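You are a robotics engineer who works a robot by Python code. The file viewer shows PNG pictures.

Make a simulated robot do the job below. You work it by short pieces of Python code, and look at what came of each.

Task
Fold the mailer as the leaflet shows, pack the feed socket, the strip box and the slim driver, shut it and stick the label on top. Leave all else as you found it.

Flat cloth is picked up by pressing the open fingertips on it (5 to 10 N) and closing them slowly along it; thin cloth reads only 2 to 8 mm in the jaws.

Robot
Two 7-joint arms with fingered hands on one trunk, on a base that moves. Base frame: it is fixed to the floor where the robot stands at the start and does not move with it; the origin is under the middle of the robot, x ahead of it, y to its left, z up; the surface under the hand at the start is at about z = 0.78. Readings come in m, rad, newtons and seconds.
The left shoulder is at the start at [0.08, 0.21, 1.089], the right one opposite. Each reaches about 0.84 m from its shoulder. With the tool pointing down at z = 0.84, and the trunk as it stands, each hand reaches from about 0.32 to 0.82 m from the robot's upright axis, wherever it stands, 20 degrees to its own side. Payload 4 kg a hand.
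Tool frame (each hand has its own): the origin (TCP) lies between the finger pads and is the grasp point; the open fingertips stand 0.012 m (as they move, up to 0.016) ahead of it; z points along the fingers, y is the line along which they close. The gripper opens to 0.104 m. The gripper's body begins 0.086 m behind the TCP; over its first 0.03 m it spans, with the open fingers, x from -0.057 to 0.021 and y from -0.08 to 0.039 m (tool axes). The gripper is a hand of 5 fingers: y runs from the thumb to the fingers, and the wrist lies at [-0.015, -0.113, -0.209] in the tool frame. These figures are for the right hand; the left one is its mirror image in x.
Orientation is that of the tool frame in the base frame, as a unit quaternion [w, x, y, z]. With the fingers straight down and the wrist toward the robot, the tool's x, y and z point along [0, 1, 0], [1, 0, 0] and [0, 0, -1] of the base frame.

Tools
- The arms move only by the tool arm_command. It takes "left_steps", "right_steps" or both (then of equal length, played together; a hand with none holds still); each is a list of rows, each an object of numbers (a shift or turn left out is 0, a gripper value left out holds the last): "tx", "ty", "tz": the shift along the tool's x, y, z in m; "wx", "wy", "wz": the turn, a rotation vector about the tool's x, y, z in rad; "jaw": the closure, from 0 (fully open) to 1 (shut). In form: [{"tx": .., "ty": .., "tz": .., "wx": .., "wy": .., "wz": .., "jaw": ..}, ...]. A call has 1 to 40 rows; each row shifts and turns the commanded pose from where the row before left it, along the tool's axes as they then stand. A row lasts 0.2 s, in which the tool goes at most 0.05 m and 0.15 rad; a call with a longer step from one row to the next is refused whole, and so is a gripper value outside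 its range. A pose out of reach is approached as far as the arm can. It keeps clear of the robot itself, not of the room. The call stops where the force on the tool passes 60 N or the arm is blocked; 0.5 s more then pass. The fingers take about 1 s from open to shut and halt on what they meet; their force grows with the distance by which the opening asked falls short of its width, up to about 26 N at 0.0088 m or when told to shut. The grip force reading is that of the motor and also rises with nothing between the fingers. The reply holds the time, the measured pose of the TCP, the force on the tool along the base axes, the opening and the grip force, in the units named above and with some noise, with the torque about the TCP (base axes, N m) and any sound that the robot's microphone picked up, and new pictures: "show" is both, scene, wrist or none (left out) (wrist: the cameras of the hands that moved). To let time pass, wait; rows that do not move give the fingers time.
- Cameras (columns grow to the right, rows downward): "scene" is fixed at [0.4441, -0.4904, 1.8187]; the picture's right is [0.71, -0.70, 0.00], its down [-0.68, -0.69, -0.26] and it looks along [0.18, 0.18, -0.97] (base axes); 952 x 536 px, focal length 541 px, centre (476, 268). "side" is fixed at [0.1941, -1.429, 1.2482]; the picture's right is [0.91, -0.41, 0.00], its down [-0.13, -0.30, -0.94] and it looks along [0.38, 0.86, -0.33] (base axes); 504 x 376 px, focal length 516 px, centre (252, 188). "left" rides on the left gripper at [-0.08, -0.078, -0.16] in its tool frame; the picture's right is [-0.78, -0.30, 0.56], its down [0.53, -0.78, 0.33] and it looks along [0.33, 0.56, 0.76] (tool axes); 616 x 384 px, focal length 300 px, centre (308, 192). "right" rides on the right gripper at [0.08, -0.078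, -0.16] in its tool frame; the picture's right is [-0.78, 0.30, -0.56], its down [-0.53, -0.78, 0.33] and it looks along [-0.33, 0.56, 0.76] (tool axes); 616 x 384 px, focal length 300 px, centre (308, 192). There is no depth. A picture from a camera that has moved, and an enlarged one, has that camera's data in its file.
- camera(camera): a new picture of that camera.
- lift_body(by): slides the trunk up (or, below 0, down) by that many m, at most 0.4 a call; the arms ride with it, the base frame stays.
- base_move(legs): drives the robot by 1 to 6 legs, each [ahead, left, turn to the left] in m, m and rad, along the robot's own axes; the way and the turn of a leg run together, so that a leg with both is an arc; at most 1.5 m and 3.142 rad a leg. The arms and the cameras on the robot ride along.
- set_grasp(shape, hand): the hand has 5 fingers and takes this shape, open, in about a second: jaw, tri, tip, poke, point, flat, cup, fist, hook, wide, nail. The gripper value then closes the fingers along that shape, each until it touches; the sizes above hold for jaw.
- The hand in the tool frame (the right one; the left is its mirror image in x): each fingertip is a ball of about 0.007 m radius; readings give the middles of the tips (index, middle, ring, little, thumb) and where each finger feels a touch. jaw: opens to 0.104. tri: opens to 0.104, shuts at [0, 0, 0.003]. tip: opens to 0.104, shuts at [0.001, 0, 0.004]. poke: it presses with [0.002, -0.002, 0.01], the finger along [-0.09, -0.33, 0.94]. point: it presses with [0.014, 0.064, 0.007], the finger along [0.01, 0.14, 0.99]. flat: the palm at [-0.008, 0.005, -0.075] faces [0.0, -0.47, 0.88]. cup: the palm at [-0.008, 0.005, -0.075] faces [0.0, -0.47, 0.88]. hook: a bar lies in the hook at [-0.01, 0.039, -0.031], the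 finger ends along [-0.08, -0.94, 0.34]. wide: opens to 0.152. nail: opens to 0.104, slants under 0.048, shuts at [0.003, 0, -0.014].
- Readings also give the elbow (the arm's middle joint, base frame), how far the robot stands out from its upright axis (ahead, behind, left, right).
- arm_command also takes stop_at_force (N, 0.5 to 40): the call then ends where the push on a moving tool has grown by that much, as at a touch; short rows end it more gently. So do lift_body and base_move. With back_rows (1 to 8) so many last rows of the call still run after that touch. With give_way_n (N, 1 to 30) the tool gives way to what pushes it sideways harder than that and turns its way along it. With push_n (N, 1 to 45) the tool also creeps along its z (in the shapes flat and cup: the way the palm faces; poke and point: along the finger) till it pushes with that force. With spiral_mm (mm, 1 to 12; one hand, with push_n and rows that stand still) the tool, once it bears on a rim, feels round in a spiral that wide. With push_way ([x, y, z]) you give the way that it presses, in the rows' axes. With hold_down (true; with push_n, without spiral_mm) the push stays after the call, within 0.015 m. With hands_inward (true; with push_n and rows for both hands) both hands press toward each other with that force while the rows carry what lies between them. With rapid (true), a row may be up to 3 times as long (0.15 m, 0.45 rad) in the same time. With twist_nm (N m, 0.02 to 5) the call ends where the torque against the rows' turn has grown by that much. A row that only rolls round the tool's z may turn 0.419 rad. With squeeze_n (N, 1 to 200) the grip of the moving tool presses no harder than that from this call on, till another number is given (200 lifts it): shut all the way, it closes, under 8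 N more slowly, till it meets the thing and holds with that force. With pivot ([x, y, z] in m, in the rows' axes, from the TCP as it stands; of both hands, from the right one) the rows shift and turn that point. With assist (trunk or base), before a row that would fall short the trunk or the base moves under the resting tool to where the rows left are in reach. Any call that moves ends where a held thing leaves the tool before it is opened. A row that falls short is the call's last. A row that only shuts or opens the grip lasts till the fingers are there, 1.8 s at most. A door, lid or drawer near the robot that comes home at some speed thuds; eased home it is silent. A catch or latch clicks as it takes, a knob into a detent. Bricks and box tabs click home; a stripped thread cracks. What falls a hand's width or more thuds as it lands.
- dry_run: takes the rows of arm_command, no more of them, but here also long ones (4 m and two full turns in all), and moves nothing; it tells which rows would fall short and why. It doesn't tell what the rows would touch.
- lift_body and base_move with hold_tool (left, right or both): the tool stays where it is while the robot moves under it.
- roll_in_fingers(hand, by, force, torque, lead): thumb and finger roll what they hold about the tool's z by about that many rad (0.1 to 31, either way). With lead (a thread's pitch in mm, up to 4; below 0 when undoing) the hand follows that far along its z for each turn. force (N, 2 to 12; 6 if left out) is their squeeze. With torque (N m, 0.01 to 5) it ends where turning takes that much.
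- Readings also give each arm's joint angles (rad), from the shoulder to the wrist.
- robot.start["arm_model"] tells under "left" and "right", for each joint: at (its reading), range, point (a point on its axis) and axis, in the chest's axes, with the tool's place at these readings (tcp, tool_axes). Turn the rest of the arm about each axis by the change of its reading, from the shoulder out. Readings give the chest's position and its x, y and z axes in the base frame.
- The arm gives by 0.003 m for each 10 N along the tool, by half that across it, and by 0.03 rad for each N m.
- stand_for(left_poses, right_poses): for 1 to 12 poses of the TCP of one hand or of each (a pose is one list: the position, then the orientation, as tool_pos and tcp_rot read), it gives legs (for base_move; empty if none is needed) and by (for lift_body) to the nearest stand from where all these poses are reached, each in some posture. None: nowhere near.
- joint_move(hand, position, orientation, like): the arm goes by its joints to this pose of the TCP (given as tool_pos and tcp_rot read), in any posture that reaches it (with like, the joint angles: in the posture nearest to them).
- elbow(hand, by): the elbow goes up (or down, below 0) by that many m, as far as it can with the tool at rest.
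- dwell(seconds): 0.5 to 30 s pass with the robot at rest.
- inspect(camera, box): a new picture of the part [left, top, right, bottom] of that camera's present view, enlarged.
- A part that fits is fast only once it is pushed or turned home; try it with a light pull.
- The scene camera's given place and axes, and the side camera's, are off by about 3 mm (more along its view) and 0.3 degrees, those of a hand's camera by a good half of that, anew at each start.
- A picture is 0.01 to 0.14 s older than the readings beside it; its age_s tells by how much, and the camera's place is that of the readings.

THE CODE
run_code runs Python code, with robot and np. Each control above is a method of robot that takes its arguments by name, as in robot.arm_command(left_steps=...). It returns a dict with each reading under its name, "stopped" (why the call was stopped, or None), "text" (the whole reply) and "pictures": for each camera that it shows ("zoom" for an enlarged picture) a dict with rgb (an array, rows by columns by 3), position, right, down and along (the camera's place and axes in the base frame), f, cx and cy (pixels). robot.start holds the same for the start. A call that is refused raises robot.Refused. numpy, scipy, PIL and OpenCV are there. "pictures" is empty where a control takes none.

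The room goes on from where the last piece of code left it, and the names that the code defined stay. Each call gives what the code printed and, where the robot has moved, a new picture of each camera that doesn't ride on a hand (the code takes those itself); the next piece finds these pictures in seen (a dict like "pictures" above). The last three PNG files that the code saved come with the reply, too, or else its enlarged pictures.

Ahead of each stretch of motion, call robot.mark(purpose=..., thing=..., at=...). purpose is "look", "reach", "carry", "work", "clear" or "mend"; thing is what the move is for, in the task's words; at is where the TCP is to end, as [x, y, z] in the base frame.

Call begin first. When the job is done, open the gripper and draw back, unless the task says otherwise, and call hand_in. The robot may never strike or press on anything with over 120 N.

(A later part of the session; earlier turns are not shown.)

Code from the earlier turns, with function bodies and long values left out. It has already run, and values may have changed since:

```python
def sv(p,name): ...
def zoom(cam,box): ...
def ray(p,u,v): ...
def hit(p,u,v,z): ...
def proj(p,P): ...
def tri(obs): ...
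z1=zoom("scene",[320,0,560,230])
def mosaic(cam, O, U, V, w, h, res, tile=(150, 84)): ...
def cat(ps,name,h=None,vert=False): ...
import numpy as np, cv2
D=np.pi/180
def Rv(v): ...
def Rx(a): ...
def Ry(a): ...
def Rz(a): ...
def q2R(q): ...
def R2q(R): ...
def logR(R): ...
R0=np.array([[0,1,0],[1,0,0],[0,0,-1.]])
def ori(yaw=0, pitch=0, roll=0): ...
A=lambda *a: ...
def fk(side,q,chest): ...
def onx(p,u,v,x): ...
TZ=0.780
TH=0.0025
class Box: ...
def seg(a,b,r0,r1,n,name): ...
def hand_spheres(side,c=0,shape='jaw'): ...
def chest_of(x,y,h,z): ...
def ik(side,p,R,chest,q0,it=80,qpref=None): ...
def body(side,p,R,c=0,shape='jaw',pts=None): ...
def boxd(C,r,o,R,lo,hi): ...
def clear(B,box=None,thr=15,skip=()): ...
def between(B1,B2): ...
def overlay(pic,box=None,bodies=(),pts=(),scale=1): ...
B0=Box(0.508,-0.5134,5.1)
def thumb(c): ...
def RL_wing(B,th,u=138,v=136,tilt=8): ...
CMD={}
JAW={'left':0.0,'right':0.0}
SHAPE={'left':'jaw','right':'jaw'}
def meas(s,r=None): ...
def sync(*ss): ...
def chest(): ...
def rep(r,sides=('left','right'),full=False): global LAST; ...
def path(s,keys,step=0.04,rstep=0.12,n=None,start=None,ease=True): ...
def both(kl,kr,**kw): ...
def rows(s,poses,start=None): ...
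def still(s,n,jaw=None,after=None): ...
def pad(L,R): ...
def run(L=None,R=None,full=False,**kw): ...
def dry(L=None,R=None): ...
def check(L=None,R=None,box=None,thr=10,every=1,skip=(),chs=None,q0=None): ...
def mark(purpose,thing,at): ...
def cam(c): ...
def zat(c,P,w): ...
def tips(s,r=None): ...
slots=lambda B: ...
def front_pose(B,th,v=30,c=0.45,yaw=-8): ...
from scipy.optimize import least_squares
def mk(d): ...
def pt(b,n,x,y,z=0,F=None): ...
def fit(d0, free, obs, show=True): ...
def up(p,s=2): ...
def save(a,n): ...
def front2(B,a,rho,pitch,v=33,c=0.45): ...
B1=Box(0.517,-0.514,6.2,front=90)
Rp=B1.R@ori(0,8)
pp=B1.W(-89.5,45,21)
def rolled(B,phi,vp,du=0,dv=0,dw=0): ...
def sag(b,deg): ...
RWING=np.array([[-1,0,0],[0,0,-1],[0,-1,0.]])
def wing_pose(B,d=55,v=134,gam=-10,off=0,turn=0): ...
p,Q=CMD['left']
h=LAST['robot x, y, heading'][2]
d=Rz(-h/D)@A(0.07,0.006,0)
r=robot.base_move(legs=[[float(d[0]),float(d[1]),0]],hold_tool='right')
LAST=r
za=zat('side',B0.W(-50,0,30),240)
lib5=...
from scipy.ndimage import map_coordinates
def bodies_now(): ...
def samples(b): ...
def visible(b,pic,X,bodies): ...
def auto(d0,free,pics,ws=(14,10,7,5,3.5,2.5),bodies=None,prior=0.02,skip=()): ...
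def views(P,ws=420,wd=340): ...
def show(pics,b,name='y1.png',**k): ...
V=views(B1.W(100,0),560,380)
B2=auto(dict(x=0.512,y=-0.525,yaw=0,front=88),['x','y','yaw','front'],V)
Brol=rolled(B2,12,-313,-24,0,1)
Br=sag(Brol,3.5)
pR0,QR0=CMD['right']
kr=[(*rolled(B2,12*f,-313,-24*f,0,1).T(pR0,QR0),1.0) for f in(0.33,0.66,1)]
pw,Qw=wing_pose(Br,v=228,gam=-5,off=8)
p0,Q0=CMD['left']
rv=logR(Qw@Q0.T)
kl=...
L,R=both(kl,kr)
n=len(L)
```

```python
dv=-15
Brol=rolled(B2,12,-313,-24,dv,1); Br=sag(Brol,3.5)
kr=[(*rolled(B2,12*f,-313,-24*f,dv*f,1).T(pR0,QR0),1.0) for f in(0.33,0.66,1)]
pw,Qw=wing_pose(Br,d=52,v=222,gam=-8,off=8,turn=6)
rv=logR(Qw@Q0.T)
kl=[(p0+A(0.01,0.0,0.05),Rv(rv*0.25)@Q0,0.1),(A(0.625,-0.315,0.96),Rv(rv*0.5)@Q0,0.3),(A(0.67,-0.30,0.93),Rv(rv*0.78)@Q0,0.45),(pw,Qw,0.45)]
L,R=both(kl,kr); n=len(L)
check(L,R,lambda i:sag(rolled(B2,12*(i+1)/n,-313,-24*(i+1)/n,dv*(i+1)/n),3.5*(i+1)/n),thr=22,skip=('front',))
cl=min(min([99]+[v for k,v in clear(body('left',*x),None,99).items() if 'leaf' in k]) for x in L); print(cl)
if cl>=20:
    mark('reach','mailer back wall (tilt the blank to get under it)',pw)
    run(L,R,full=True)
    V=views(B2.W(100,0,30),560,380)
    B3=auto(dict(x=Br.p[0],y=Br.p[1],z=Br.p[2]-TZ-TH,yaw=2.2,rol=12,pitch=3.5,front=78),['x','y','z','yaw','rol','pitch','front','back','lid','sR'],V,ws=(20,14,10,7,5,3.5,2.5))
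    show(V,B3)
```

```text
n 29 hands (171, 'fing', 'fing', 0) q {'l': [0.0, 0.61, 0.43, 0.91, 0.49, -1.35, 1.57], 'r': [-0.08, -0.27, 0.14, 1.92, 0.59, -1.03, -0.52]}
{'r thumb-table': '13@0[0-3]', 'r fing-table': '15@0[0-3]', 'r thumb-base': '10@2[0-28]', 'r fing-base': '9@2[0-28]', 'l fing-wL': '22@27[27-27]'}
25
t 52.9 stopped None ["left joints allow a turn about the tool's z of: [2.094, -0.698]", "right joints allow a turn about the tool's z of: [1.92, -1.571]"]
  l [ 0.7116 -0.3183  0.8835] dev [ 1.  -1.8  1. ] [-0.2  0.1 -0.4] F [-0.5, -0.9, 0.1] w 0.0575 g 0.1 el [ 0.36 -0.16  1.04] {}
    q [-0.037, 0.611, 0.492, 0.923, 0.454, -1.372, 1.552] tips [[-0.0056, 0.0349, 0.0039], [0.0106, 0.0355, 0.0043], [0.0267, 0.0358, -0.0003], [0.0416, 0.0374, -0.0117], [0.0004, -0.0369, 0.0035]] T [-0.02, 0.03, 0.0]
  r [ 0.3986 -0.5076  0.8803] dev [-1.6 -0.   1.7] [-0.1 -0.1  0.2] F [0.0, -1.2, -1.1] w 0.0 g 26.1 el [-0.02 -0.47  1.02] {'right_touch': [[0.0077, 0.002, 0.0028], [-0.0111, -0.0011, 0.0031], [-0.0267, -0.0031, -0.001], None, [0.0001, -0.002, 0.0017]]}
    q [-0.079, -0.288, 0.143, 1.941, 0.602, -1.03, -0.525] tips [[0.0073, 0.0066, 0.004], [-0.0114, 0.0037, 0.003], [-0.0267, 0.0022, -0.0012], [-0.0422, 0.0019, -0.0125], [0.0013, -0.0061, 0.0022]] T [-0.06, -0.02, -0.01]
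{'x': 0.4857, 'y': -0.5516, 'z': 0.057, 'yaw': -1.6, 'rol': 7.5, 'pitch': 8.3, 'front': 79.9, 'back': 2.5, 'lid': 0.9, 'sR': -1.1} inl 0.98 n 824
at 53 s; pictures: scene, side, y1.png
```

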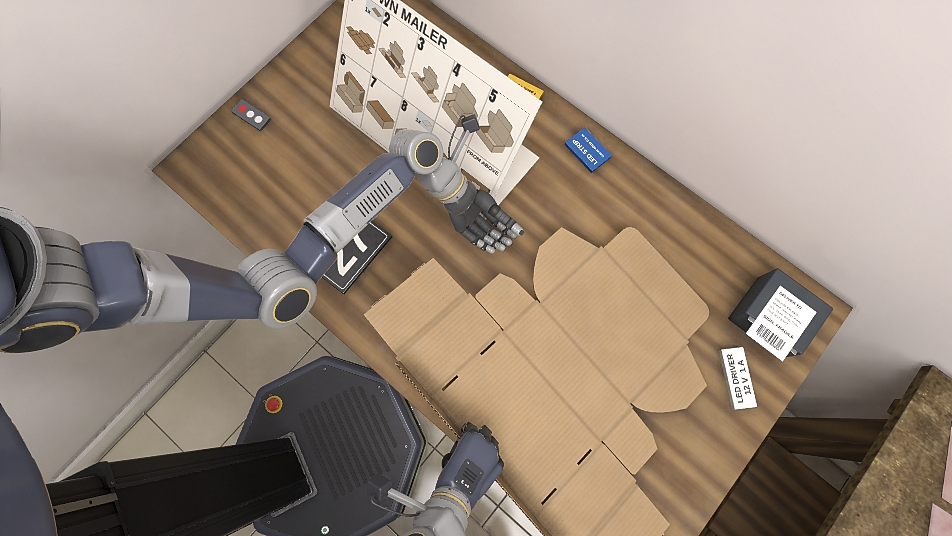

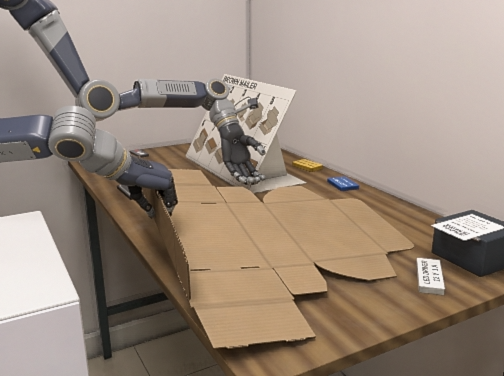

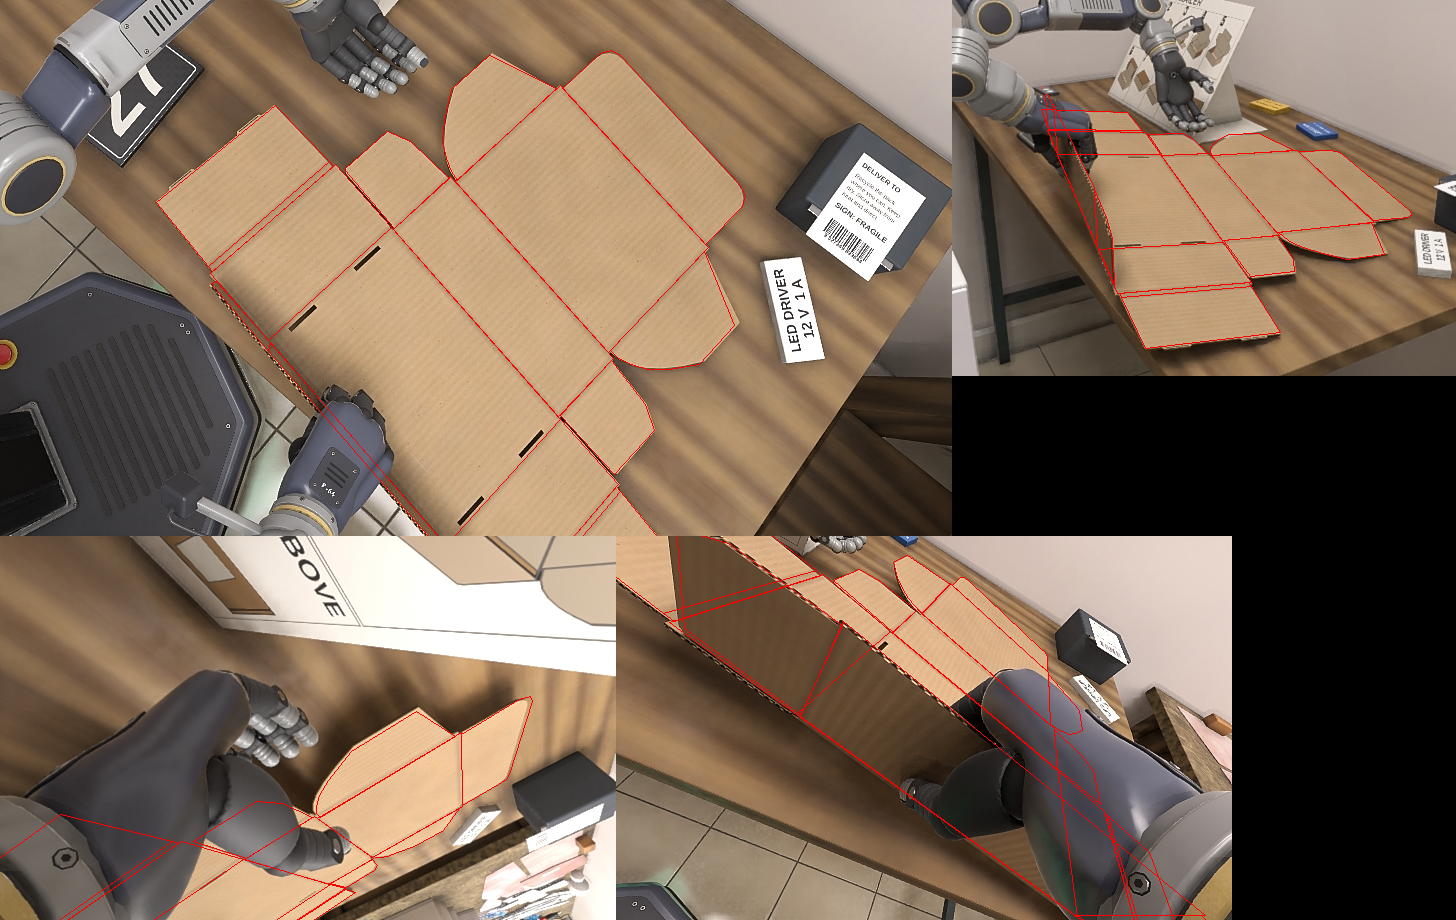

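```python
print(wing_pose(B3)[0], {k:round((v[:,2].min()-TZ)*1000) for k,v in B3.world().items()})
pR0,QR0=CMD['right']
# predicted: front 28 mm higher, 4 degrees more roll, far corner still on the table
d=dict(B3.d); d['rol']+=4
loc=B3.L(pR0)
def f(x):
    e=dict(d); e.update(x=x[0],y=x[1],z=x[2],pitch=x[3]); b=mk(e)
    return np.r_[(b.W(*loc)-pR0-A(0,0,0.028))*1000,(min(v[:,2].min() for v in b.world().values())-TZ-TH)*1000]
s=least_squares(f,[d['x'],d['y'],d['z'],d['pitch']],x_scale=[.001,.001,.001,.5]).x; d.update(x=s[0],y=s[1],z=s[2],pitch=s[3]); B4=mk(d); print(d, wing_pose(B4)[0])
pw,Qw=wing_pose(B4,d=52,v=216,gam=-5,off=8,turn=8)
L,R=both([(pw,Qw,0.55)],[(pR0+A(0,0,0.028),Rx(5)@QR0,1.0)],step=0.015,rstep=0.05)
check(L[-1:],R[-1:],B4,thr=22,skip=('front',))
p2,Q2=wing_pose(B4,d=55,v=134,gam=-5,off=8,turn=8); check([(p2,Q2,0.55)],R[-1:],B4,thr=22,skip=('front',))
mark('reach','mailer back wall (tilt the blank to get under it)',pw)
run(L,R)
V=views(B2.W(100,0,30),560,380)
B4=auto(B4.d,['x','y','z','yaw','rol','pitch','front','back','lid','sR'],V)
show(V,B4); print(wing_pose(B4)[0])
```

```text
[ 0.72014626 -0.42600746  0.82936246] {'base': 30, 'front': 55, 'back': 21, 'lid': 8, 'tuck': 2, 'wL': 40, 'eBL': 55, 'eFL': 91, 'sL': 64, 'pL': 76, 'iL': 77, 'wR': 1, 'eBR': 13, 'eFR': 49, 'sR': 17, 'pR': 16, 'iR': 4}
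{'x': np.float64(0.4842328200172788), 'y': np.float64(-0.5496274336153025), 'z': np.float64(0.07997735361102294), 'yaw': -1.6, 'rol': 11.5, 'pitch': np.float64(9.779069017487247), 'front': 79.9, 'back': 2.5, 'lid': 0.9, 'sR': -1.1} [ 0.71984105 -0.42601471  0.85540891]
n 1 hands (266, 'upper', 'cam', 0) q {'l': [0.03, 0.8, 0.45, 0.59, 0.43, -1.34, 1.43], 'r': [-0.06, -0.23, 0.19, 1.97, 0.68, -1.16, -0.49]}
{'l cam-leaf': '-2@0[0-0]', 'l fing-wL': '17@0[0-0]', 'r thumb-base': '11@0[0-0]', 'r fing-base': '11@0[0-0]'}
n 1 hands (247, 'upper', 'cam', 0) q {'l': [-0.07, 0.9, 0.43, 0.35, 0.43, -1.13, 1.48], 'r': [-0.06, -0.23, 0.19, 1.97, 0.68, -1.16, -0.49]}
{'l fing-lid': '15@0[0-0]', 'l palm-wL': '7@0[0-0]', 'l fing-wL': '11@0[0-0]', 'l palm-eBL': '12@0[0-0]', 'l fing-eBL': '19@0[0-0]', 'r thumb-base': '11@0[0-0]', 'r fing-base': '11@0[0-0]'}
t 54.2 stopped None ["left joints allow a turn about the tool's z of: [1.92, -0.349]", "right joints allow a turn about the tool's z of: [1.745, -1.396]"]
  l [ 0.7222 -0.3489  0.8786] dev [-0.5 -1.6 -1. ] [0.1 0.1 0.1] F [0.3, -0.5, -0.4] w 0.0469 g 0.0 el [ 0.4  -0.16  1.07] {}
  r [ 0.3987 -0.508   0.9083] dev [-1.5 -0.4  1.7] [0.1 0.2 0.1] F [-0.1, 0.6, -1.2] w 0.0 g 26.2 el [-0.   -0.47  1.01] {'right_touch': [[0.0082, 0.0014, 0.0026], [-0.0117, -0.0005, 0.0035], [-0.027, -0.0033, -0.0009], None, [0.0001, -0.0027, 0.0018]]}
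{'x': 0.4835, 'y': -0.5489, 'z': 0.0801, 'yaw': -1.8, 'rol': 11.6, 'pitch': 9.2, 'front': 81.5, 'back': 2.1, 'lid': 0.4, 'sR': -1.6} inl 0.96 n 809
[ 0.71945921 -0.42586756  0.85666468]
at 54 s; pictures: scene, side, y1.png
```

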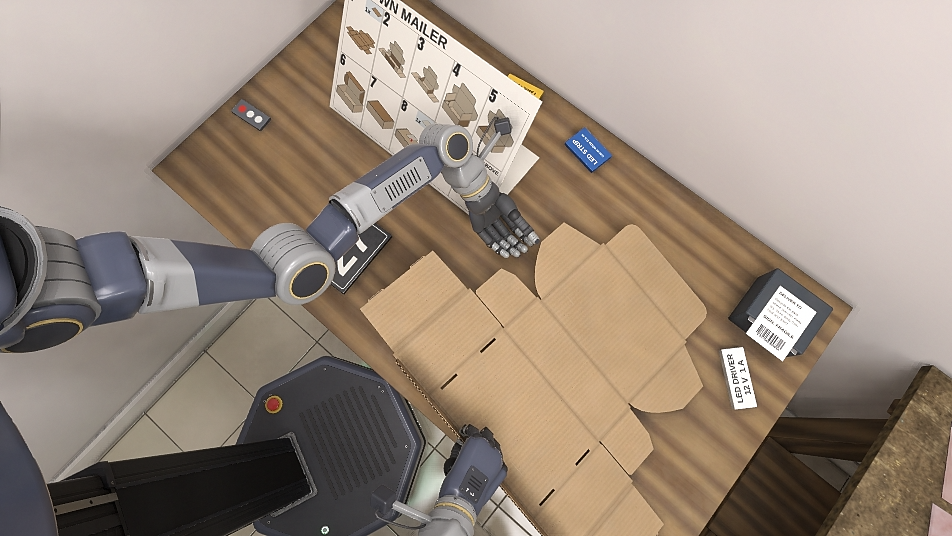

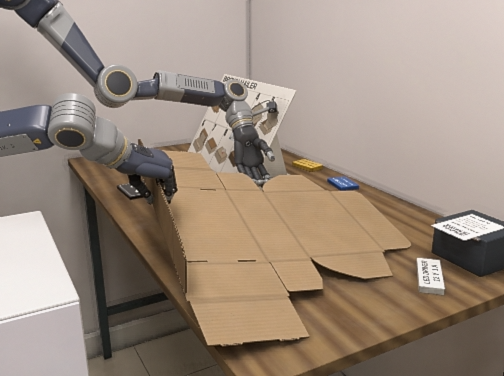

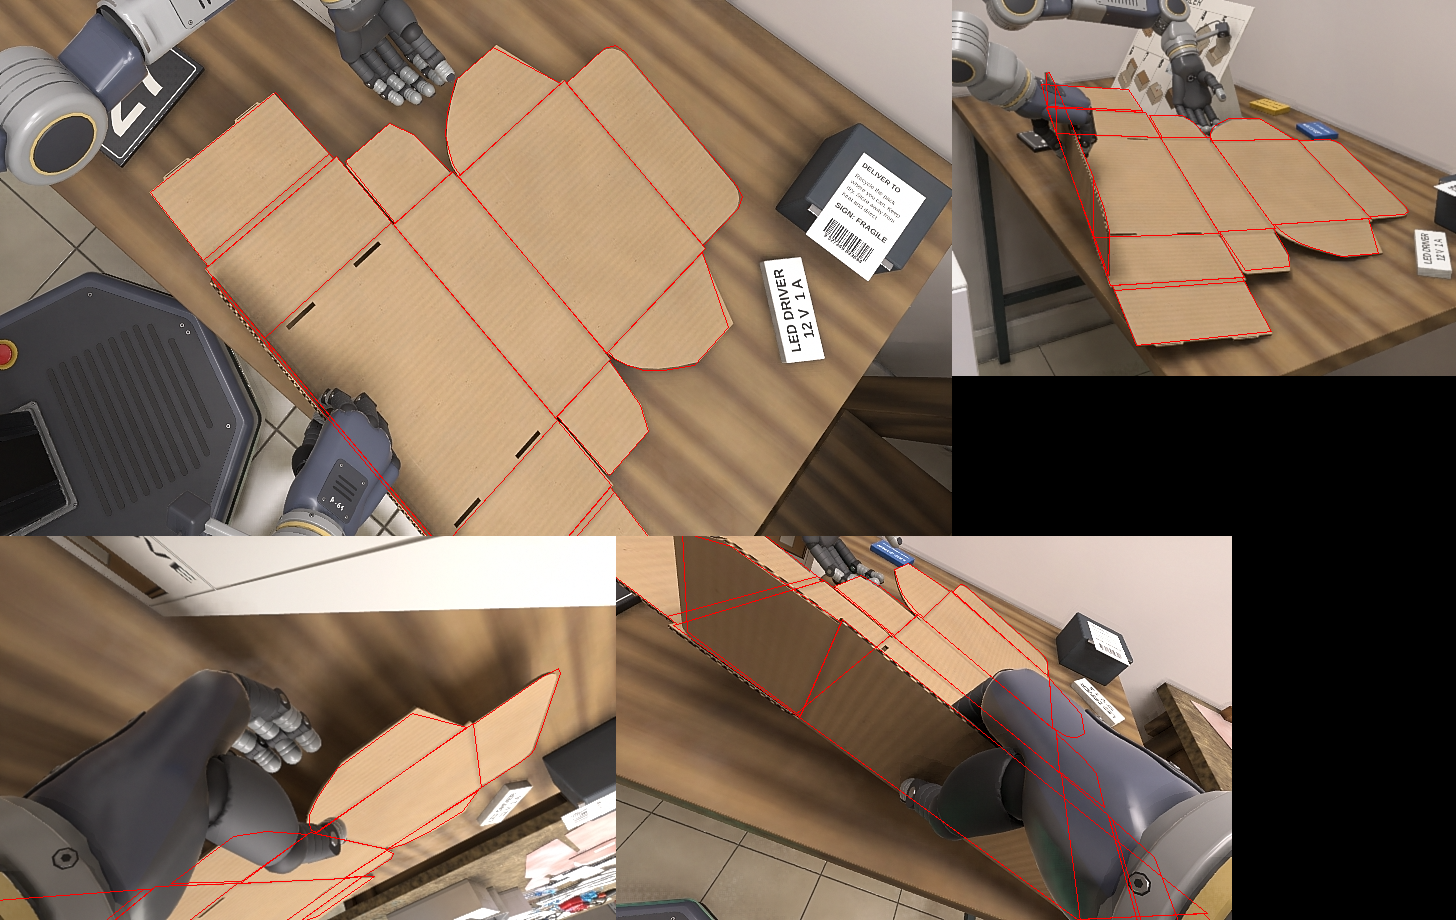

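```python
z=zoom("scene",[320,0,560,230]); 
a=np.asarray(z['rgb']).astype(float); b=np.asarray(z1['rgb']).astype(float)
cat([(0.5*a+0.5*b)],'y1.png')
pA,QA=wing_pose(B4,d=55,v=170,gam=-6,off=7,turn=6); pB,QB=wing_pose(B4,d=55,v=134,gam=-6,off=6,turn=4); pC,QC=wing_pose(B4,d=55,v=134,gam=-6,off=1,turn=4)
L=path('left',[(pA,QA,0.55),(pB,QB,0.55)],step=0.02)
check(L,None,B4,thr=15,skip=('front',)); dry(L)
```

```text
n 5 hands (250, 'upper', 'cam', 4) q {'l': [-0.06, 0.93, 0.44, 0.31, 0.41, -1.15, 1.55], 'r': [-0.06, -0.23, 0.18, 1.97, 0.68, -1.16, -0.49]}
{'l cam-leaf': '-3@1[0-3]', 'l fing-wL': '14@0[0-4]', 'r thumb-base': '11@0[0-4]', 'r fing-base': '12@0[0-4]', 'l palm-wL': '10@4[4-4]', 'l palm-eBL': '9@4[4-4]'}
DRY every row is in reach
left fingertips at the last pose, as now bent (base frame): [[0.724, -0.426, 0.833], [0.707, -0.426, 0.832], [0.691, -0.423, 0.833], [0.675, -0.412, 0.834], [0.721, -0.437, 0.893]]
at 54 s; pictures: scene, side, y1.png
```

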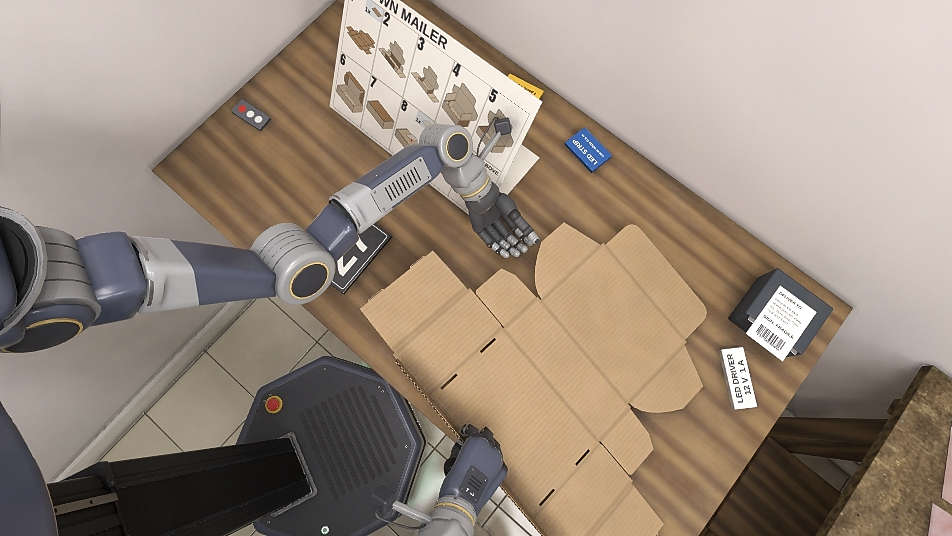

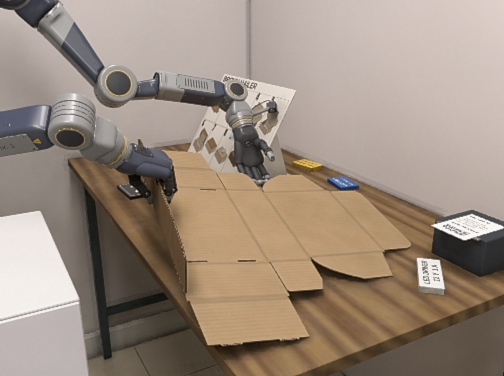

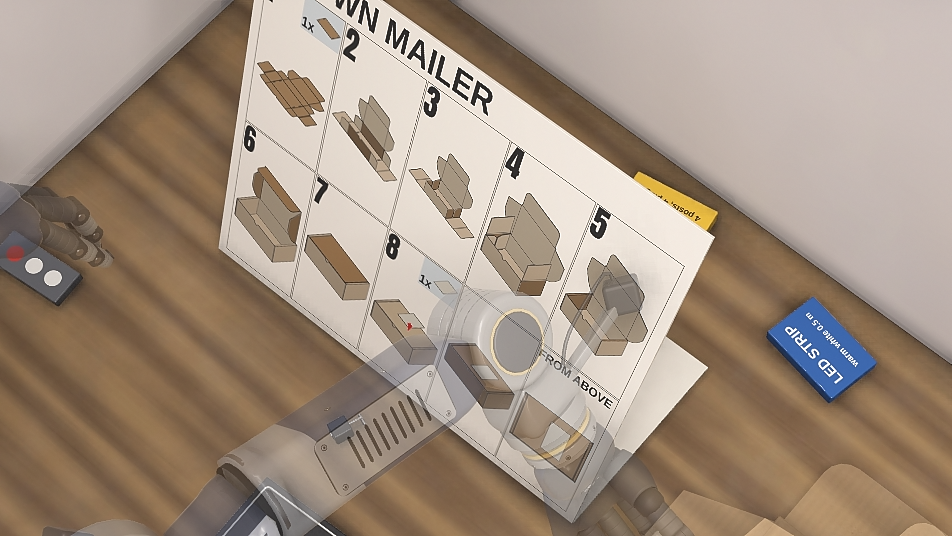

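```python
pA,QA=wing_pose(B4,d=47,v=195,gam=-10,off=6,turn=14); pB,QB=wing_pose(B4,d=53,v=135,gam=-8,off=5,turn=9); pC,QC=wing_pose(B4,d=53,v=135,gam=-8,off=1,turn=6)
L=path('left',[(pA,QA,0.55),(pB,QB,0.55)],step=0.02,rstep=0.06)
check(L,None,B4,thr=15,skip=('front',))
cl=[min([99]+[v for k,v in clear(body('left',*x),None,99).items() if 'leaf' in k]) for x in L]; print(cl)
if min(cl)>=2:
    L+=[(0.5*(pB+pC),QB,0.8),(pC,QC,1.0)]+[(pC,QC,1.0)]*2
    mark('reach','mailer lid wing',pC)
    run(L,full=True)
    V=views(B2.W(100,0,30),560,380)
    B4=auto(B4.d,['x','y','z','yaw','rol','pitch','front','back','lid','sR','wL'],V)
    show(V,B4); Rl,o=B4.frames()['lid']; p,Q=meas('left'); print((p-o)@Rl*1000,logR(Rl.T@Q@RWING.T)/D); print(B4.L(meas('right')[0]),logR(B4.R.T@meas('right')[1]@R0.T)/D)
```

```text
n 6 hands (237, 'upper', 'cam', 5) q {'l': [-0.11, 0.82, 0.45, 0.49, 0.44, -1.13, 1.52], 'r': [-0.06, -0.23, 0.18, 1.97, 0.68, -1.16, -0.49]}
{'l cam-leaf': '8@0[0-0]', 'r thumb-base': '11@0[0-5]', 'r fing-base': '12@0[0-5]', 'l fing-wL': '14@1[1-3]', 'l palm-eBL': '7@5[4-5]', 'l palm-wL': '12@5[5-5]'}
[8, 20, 25, 20, 20, 28]
t 56.7 stopped None ["left joints allow a turn about the tool's z of: [1.047, -0.175]"]
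  l [ 0.7181 -0.425   0.8576] dev [ 0.5  0.  -0.5] [ 0.2 -0.1  0.1] F [-0.5, 0.8, -0.1] w 0.0075 g 0.0 el [ 0.4  -0.19  1.09] {'left_mean force': [-0.13, 0.25, -0.38]}
    q [-0.106, 0.838, 0.449, 0.457, 0.422, -1.14, 1.562] tips [[-0.0051, 0.0097, 0.0044], [0.0112, 0.0089, 0.0048], [0.0273, 0.0105, -0.0001], [0.0426, 0.0124, -0.0123], [0.0002, -0.0148, 0.0033]] T [-0.04, 0.01, 0.06]
  r [ 0.3987 -0.508   0.9083] dev [-1.5 -0.4  1.7] [0.  0.1 0. ] F [0.1, -0.3, 0.4] w 0.0 g 26.5 el [-0.   -0.47  1.01] {'right_mean force': [0.1, -0.26, -0.3], 'right_touch': [[0.0057, 0.0022, 0.0034], [-0.0093, -0.0004, 0.0022], [-0.0269, -0.0025, -0.001], None, [-0.0015, -0.0025, 0.0038]]}
    q [-0.052, -0.248, 0.19, 1.988, 0.686, -1.166, -0.497] tips [[0.0061, 0.0063, 0.003], [-0.0098, 0.0048, 0.0036], [-0.0283, 0.0022, 0.0006], [-0.0416, 0.0017, -0.013], [0.0004, -0.0076, 0.002]] T [-0.03, 0.02, -0.01]
{'x': 0.4842, 'y': -0.5492, 'z': 0.0803, 'yaw': -1.7, 'rol': 12.0, 'pitch': 9.2, 'front': 78.8, 'back': 2.3, 'lid': 0.2, 'sR': -1.4, 'wL': 0.3} inl 0.97 n 788
[ 53.01203722 134.80173846  -2.13417526] [-0.60467248 -6.09005501  8.02657761]
[-92.8441234   44.25770091  22.34199322] [  5.12153742 -16.1744277    9.77821322]
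at 57 s; pictures: scene, side, y1.png
```

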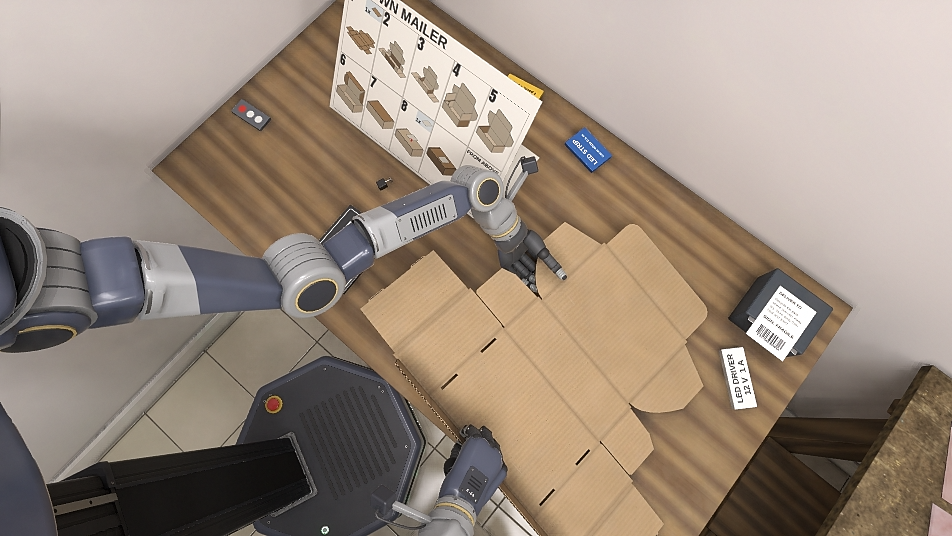

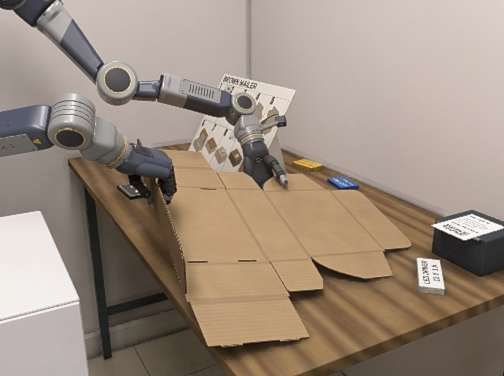

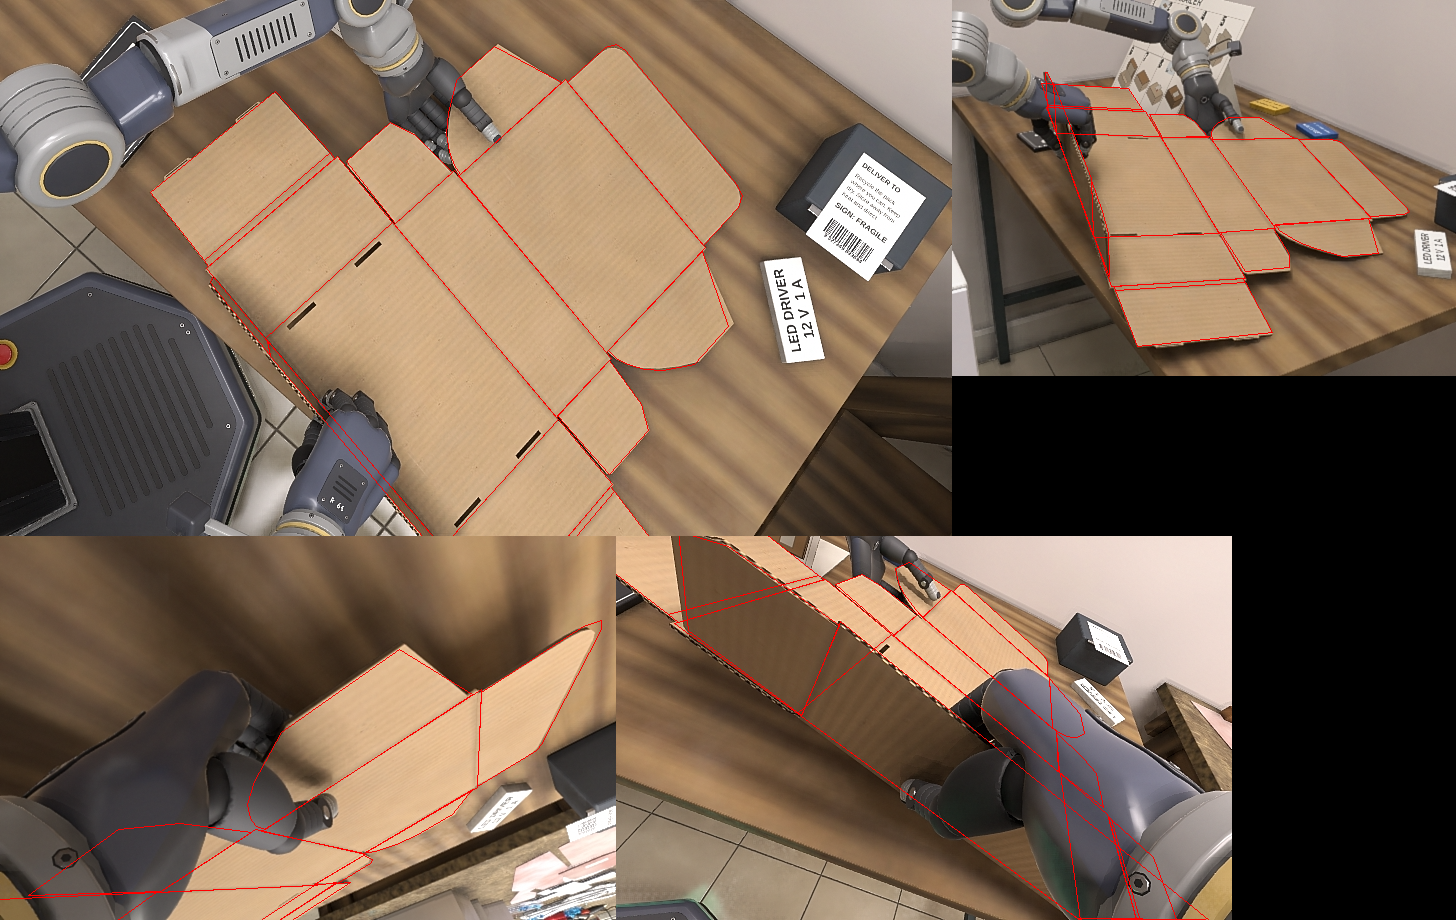

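```python
r=rep(robot.dwell(seconds=0.5),full=True)
V=views(B2.W(100,0,30),560,380)
B4=auto(B4.d,['x','y','z','yaw','rol','pitch','front','back','lid','sR','wL'],V,ws=(7,5,3.5,2.5))
def rel(B,n,s):
    R,o=B.frames()[n]; p,Q=meas(s); return R.T@(p-o),R.T@Q
def att(B,n,rl): R,o=B.frames()[n]; return o+R@rl[0],R@rl[1]
sync()
relR=rel(B4,'front','right'); relL=rel(B4,'lid','left'); print(relR[0],relL[0])
dA=dict(B4.d); dB=dict(x=0.492,y=-0.535,z=-0.001,yaw=3.0,rol=0,pitch=0,front=84,back=36,lid=14,sR=0,wL=0)
def lerp(a,b,s): return {k:a.get(k,0)*(1-s)+b.get(k,0)*s for k in set(a)|set(b)}
def poseL(B,jaw=1.0):
    p,Q=att(B,'lid',relL); return p,Rv(B.R[:,1]*B.a['lid']*0.35*D)@Q,jaw
seq=[lerp(dA,dB,s) for s in np.linspace(0,1,9)[1:]]+[dict(dB,back=b,lid=l) for b,l in((42,16),(48,17),(54,18),(60,18),(66,17),(72,17),(78,16))]
Bs=[mk(d) for d in seq]
L=[poseL(b) for b in Bs]; R=[(*att(b,'front',relR),1.0) for b in Bs]
print([int(np.linalg.norm(a[0]-b[0])*1000) for a,b in zip(L,L[1:])],[round(np.linalg.norm(logR(a[1].T@b[1])),2) for a,b in zip(L,L[1:])])
print([round((min(v[:,2].min() for v in b.world().values())-TZ)*1000) for b in Bs])
check(L,R,lambda i:Bs[i],thr=15,skip=('front',)); dry(L,R)
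```

```text
t 57.2 stopped None 
  l [ 0.7181 -0.4251  0.8577] dev [ 0.5 -0.1 -0.4] [ 0. -0. -0.] F [-0.3, 0.4, 0.0] w 0.0002 g 26.5 el [ 0.4  -0.19  1.09] {'left_mean force': [0.05, 0.19, -0.03], 'left_touch': [[-0.0069, 0.0002, 0.0039], [0.0108, -0.0017, 0.0033], [0.0268, -0.0033, 0.0009], None, [-0.0002, -0.0041, 0.003]]}
    q [-0.106, 0.84, 0.449, 0.457, 0.422, -1.14, 1.562] tips [[-0.006, 0.0048, 0.0045], [0.0106, 0.0041, 0.0039], [0.0278, 0.002, 0.0017], [0.0431, 0.0032, -0.012], [-0.0009, -0.0096, 0.0028]] T [0.0, -0.04, 0.02]
  r [ 0.3986 -0.508   0.9082] dev [-1.6 -0.4  1.6] [ 0.1  0.  -0. ] F [0.3, 0.4, -0.3] w 0.0 g 25.8 el [-0.   -0.47  1.01] {'right_mean force': [0.15, -0.35, -0.43], 'right_touch': [[0.0061, 0.0026, 0.003], [-0.0095, -0.0009, 0.0033], [-0.0272, -0.003, -0.0014], None, [-0.0007, -0.0015, 0.0029]]}
    q [-0.052, -0.248, 0.19, 1.986, 0.688, -1.166, -0.499] tips [[0.0061, 0.0063, 0.003], [-0.0098, 0.0048, 0.0036], [-0.0283, 0.0022, 0.0006], [-0.0416, 0.0017, -0.013], [0.0004, -0.0076, 0.002]] T [0.02, -0.03, -0.01]
{'x': 0.4843, 'y': -0.5493, 'z': 0.0806, 'yaw': -1.9, 'rol': 12.4, 'pitch': 8.7, 'front': 79.3, 'back': 2.5, 'lid': -0.2, 'sR': -0.8, 'wL': 0.2} inl 0.97 n 787
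[ 0.02312636 -0.04428583 -0.00157638] [ 0.0526315   0.13511677 -0.0055761 ]
[4, 5, 6, 7, 8, 9, 10, 16, 15, 15, 14, 13, 14, 13] [np.float64(0.11), np.float64(0.11), np.float64(0.11), np.float64(0.12), np.float64(0.12), np.float64(0.12), np.float64(0.12), np.float64(0.13), np.float64(0.12), np.float64(0.12), np.float64(0.1), np.float64(0.09), np.float64(0.1), np.float64(0.09)]
[2, 1, 1, 1, 1, 1, 1, 1, 1, 1, 1, 1, 1, 1, 1]
n 15 hands (176, 'thumb', 'fing', 14) q {'l': [-0.74, 0.15, 0.88, 0.95, 2.16, -0.92, -0.82], 'r': [-0.13, -0.32, 0.1, 1.71, 0.68, -0.74, -0.82]}
{'l thumb-lid': '2@0[0-14]', 'l fing-lid': '5@6[0-14]', 'l thumb-wL': '-6@0[0-14]', 'l fing-wL': '2@0[0-14]', 'l palm-eBL': '6@0[0-14]', 'l fing-eBL': '11@10[0-14]', 'r thumb-base': '13@0[0-14]', 'r fing-base': '12@7[0-14]', 'l fing-back': '11@10[1-14]', 'r fing-table': '14@7[7-14]'}
DRY every row is in reach
left fingertips at the last pose, as now bent (base frame): [[0.594, -0.398, 0.932], [0.595, -0.4, 0.911], [0.594, -0.4, 0.894], [0.596, -0.389, 0.877], [0.582, -0.398, 0.922]]
right fingertips at the last pose, as now bent (base frame): [[0.404, -0.487, 0.803], [0.406, -0.503, 0.8], [0.407, -0.522, 0.803], [0.408, -0.537, 0.814], [0.393, -0.496, 0.801]]
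at 57 s; pictures: scene, side, 243_zoom.png, 245_zoom.png
```

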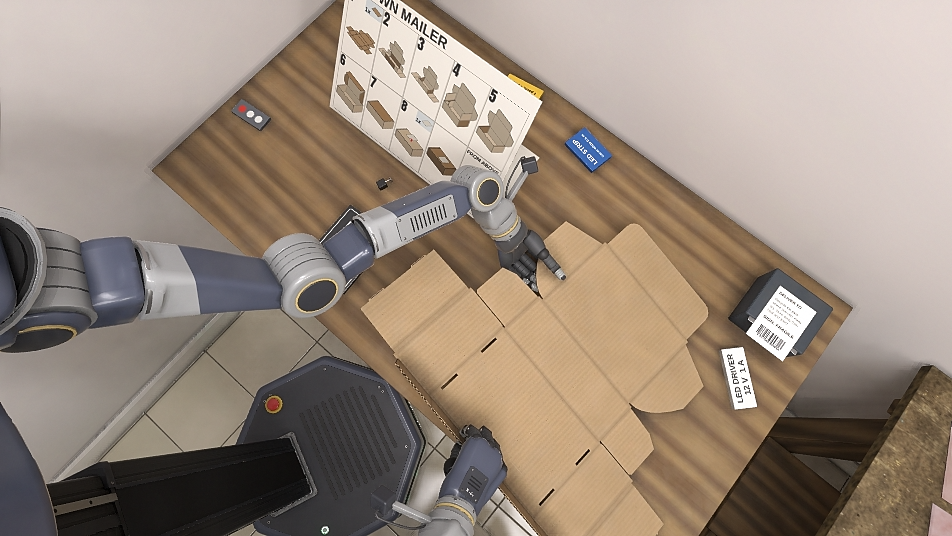

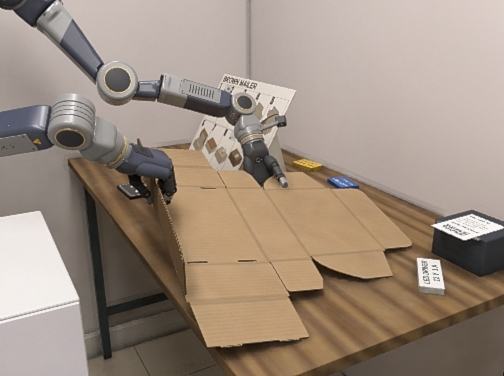

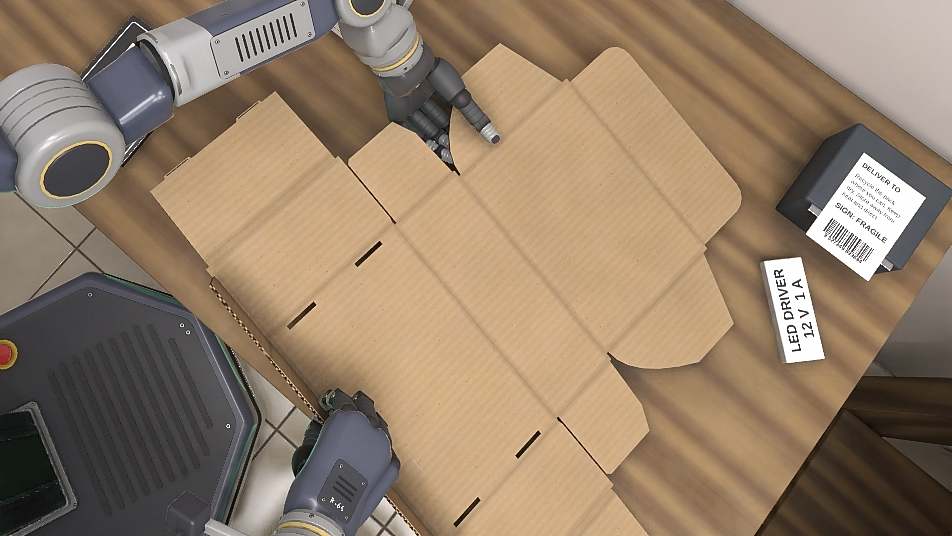

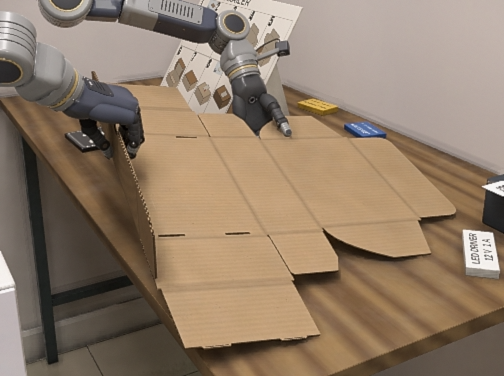

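```python
def dens(s,X,k=2):
    out=[]; prev=(*CMD[s],JAW[s])
    for x in X:
        rv=logR(x[1]@prev[1].T)
        for i in range(1,k+1): out.append((prev[0]+(x[0]-prev[0])*i/k,Rv(rv*i/k)@prev[1],x[2]))
        prev=x
    return out
mark('work','mailer back wall',L[8][0])
r=run(dens('left',L[:9]),dens('right',R[:9]),full=True)
V=views(Bs[8].W(80,0,40),560,380)
B5=auto(seq[8],['x','y','z','yaw','rol','pitch','front','back','lid','wL'],V,ws=(20,14,10,7,5,3.5,2.5))
show(V,B5); print(rel(B5,'front','right')[0],rel(B5,'lid','left')[0])
```

```text
t 61.4 stopped None ["left joints allow a turn about the tool's z of: [0.698, -1.571]", "right joints allow a turn about the tool's z of: [0.698, -4.538]"]
  l [ 0.6731 -0.3888  0.8847] dev [3.4 1.6 2.6] [-0.  -0.   0.5] F [6.8, 3.1, 1.4] w 0.0002 g 26.0 el [ 0.26 -0.16  1.01] {'left_touch': [[-0.0073, 0.0014, 0.005], [0.0091, -0.0021, 0.0034], [0.0259, -0.0062, 0.0], None, [-0.0012, -0.0027, 0.0024]]}
    q [-0.4, 0.321, 0.707, 0.895, 1.47, -0.763, 0.152] tips [[-0.006, 0.005, 0.0054], [0.0097, 0.0013, 0.004], [0.0268, -0.0005, 0.0004], [0.0422, 0.0012, -0.012], [-0.0023, -0.0082, 0.0017]] T [0.03, 0.02, 0.1]
  r [ 0.3957 -0.4965  0.8053] dev [-3.1 -1.   1. ] [-0.1  0.4  0.2] F [-7.5, -3.1, 2.6] w 0.0 g 25.8 el [-0.03 -0.48  1.02] {'right_touch': [[0.0067, 0.0007, 0.0018], [-0.009, -0.0012, 0.0013], [-0.0262, -0.0037, -0.0004], None, [-0.0015, -0.0033, 0.0033]]}
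    q [-0.131, -0.33, 0.106, 1.717, 0.679, -0.747, -0.82] tips [[0.0065, 0.0051, 0.0033], [-0.0103, 0.0028, 0.0032], [-0.0269, 0.0013, -0.0002], [-0.0416, 0.0017, -0.013], [-0.0003, -0.0087, 0.0026]] T [-0.05, 0.09, 0.02]
{'x': 0.4855, 'y': -0.5366, 'z': 0.0074, 'yaw': 4.0, 'rol': -0.1, 'pitch': -6.3, 'front': 99.8, 'back': 30.1, 'lid': 8.0, 'sR': 0, 'wL': -3.1} inl 0.95 n 769
[ 0.024961   -0.04622304 -0.00184555] [ 0.05194056  0.13422681 -0.00430483]
at 61 s; pictures: scene, side, y1.png
```

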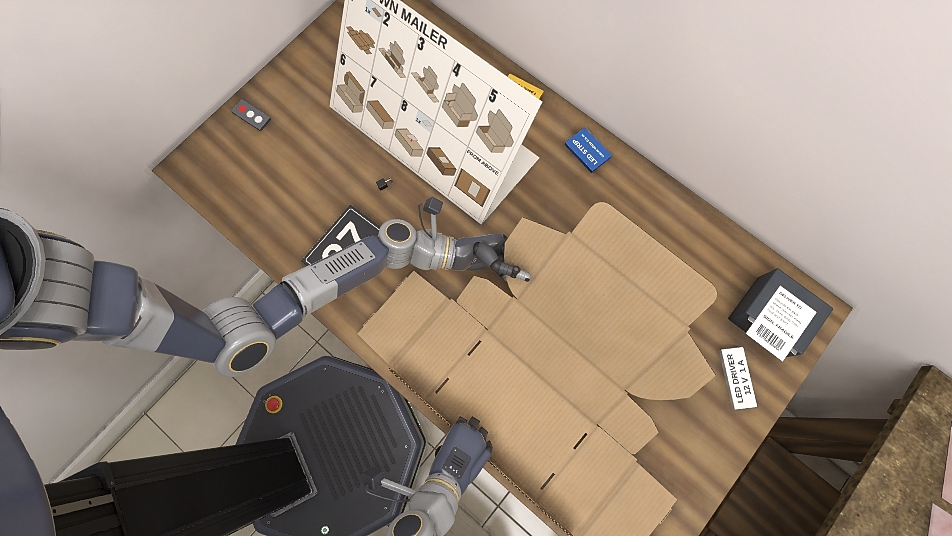

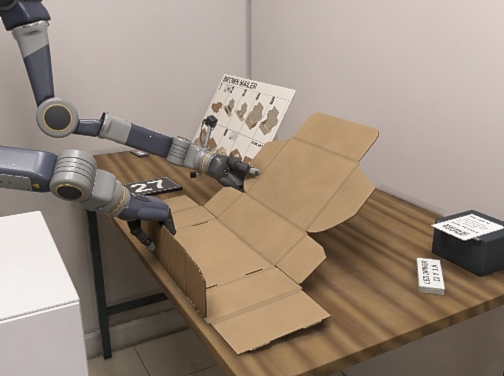

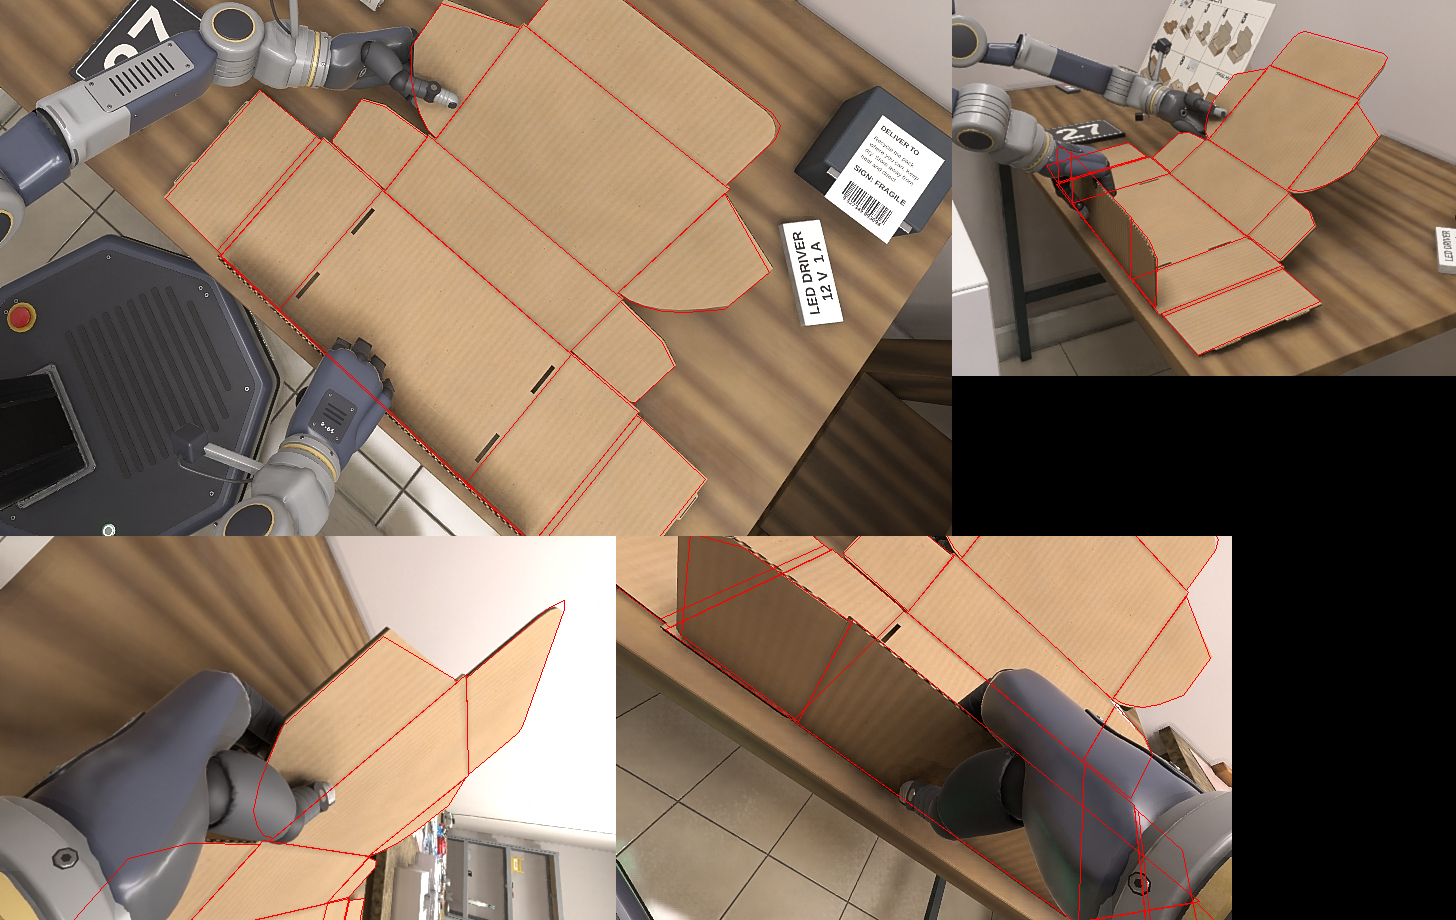

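```python
relL=rel(B5,'lid','left'); relL=(relL[0]-A(0.002,0,0),relL[1])
def poseL(B,jaw=1.0): return (*att(B,'lid',relL),jaw)
dB=dict(x=0.487,y=-0.536,z=-0.001,yaw=3.6,rol=0,pitch=0,front=92)
seq=[dict(dB,back=b,lid=l) for b,l in((48,6),(55,8),(62,9),(69,10),(76,10),(82,10))]; Bs=[mk(d) for d in seq]
L=path('left',[poseL(b) for b in Bs],step=0.009,rstep=0.07)
check(L,None,lambda i:Bs[min(5,int(i/len(L)*6))],thr=15,skip=('front','lid','wL')); dry(L)
mark('work','mailer back wall',L[-1][0])
r=run(L,full=True)
V=views(Bs[-1].W(50,0,80),560,380)
B5=auto(seq[-1],['x','y','z','yaw','rol','pitch','front','back','lid','wL'],V,ws=(20,14,10,7,5,3.5,2.5))
show(V,B5); print(rel(B5,'front','right')[0],rel(B5,'lid','left')[0])
```

```text
n 14 hands (164, 'thumb', 'fing', 13) q {'l': [-0.72, 0.2, 0.95, 0.84, 2.15, -1.11, -1.06], 'r': [-0.13, -0.32, 0.1, 1.71, 0.68, -0.74, -0.82]}
{'l palm-eBL': '6@3[0-13]', 'r fing-table': '14@0[0-13]', 'r thumb-base': '11@0[0-13]', 'r fing-base': '12@0[0-13]'}
DRY every row is in reach
left fingertips at the last pose, as now bent (base frame): [[0.582, -0.4, 0.927], [0.584, -0.401, 0.911], [0.586, -0.4, 0.894], [0.592, -0.389, 0.878], [0.571, -0.398, 0.92]]
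t 64.7 stopped None ["left joints allow a turn about the tool's z of: [0.524, -2.967]"]
  l [ 0.5813 -0.3948  0.9229] dev [1.1 0.8 4.2] [-0.4 -0.   0.4] F [2.5, -0.3, 6.9] w 0.0002 g 26.1 el [ 0.22 -0.14  1.  ] {'left_touch': [[-0.0072, 0.0016, 0.0049], [0.0084, -0.0028, 0.0046], [0.0261, -0.0076, -0.0003], None, [-0.0001, -0.0024, 0.0024]]}
    q [-0.709, 0.187, 0.909, 0.855, 2.192, -1.087, -1.068] tips [[-0.006, 0.005, 0.0054], [0.0097, 0.0013, 0.004], [0.0285, -0.0021, -0.0011], [0.0422, 0.0012, -0.012], [-0.0015, -0.0082, 0.0018]] T [-0.04, 0.12, 0.07]
  r [ 0.3961 -0.4963  0.8053] dev [-2.7 -0.8  1. ] [-0.1  0.2  0.2] F [-4.8, -1.4, 1.5] w 0.0 g 26.2 el [-0.03 -0.48  1.02] {'right_touch': [[0.0059, 0.0005, 0.002], [-0.0111, -0.0015, 0.0035], [-0.0258, -0.0037, -0.0011], [-0.0414, -0.0046, -0.0141], [-0.0013, -0.0029, 0.0026]]}
    q [-0.133, -0.328, 0.105, 1.714, 0.681, -0.744, -0.82] tips [[0.0065, 0.0051, 0.0033], [-0.0109, 0.0032, 0.0042], [-0.0272, 0.0022, 0.0], [-0.0416, 0.0017, -0.013], [0.0003, -0.0065, 0.0017]] T [-0.06, 0.09, -0.02]
{'x': 0.4856, 'y': -0.5369, 'z': 0.0004, 'yaw': 3.7, 'rol': 0.2, 'pitch': -0.8, 'front': 94.5, 'back': 79.3, 'lid': 10.1, 'wL': -3.0} inl 0.92 n 714
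[ 0.02342349 -0.04637314 -0.00121376] [ 0.05161221  0.13611078 -0.00273608]
at 65 s; pictures: scene, side, y1.png
```

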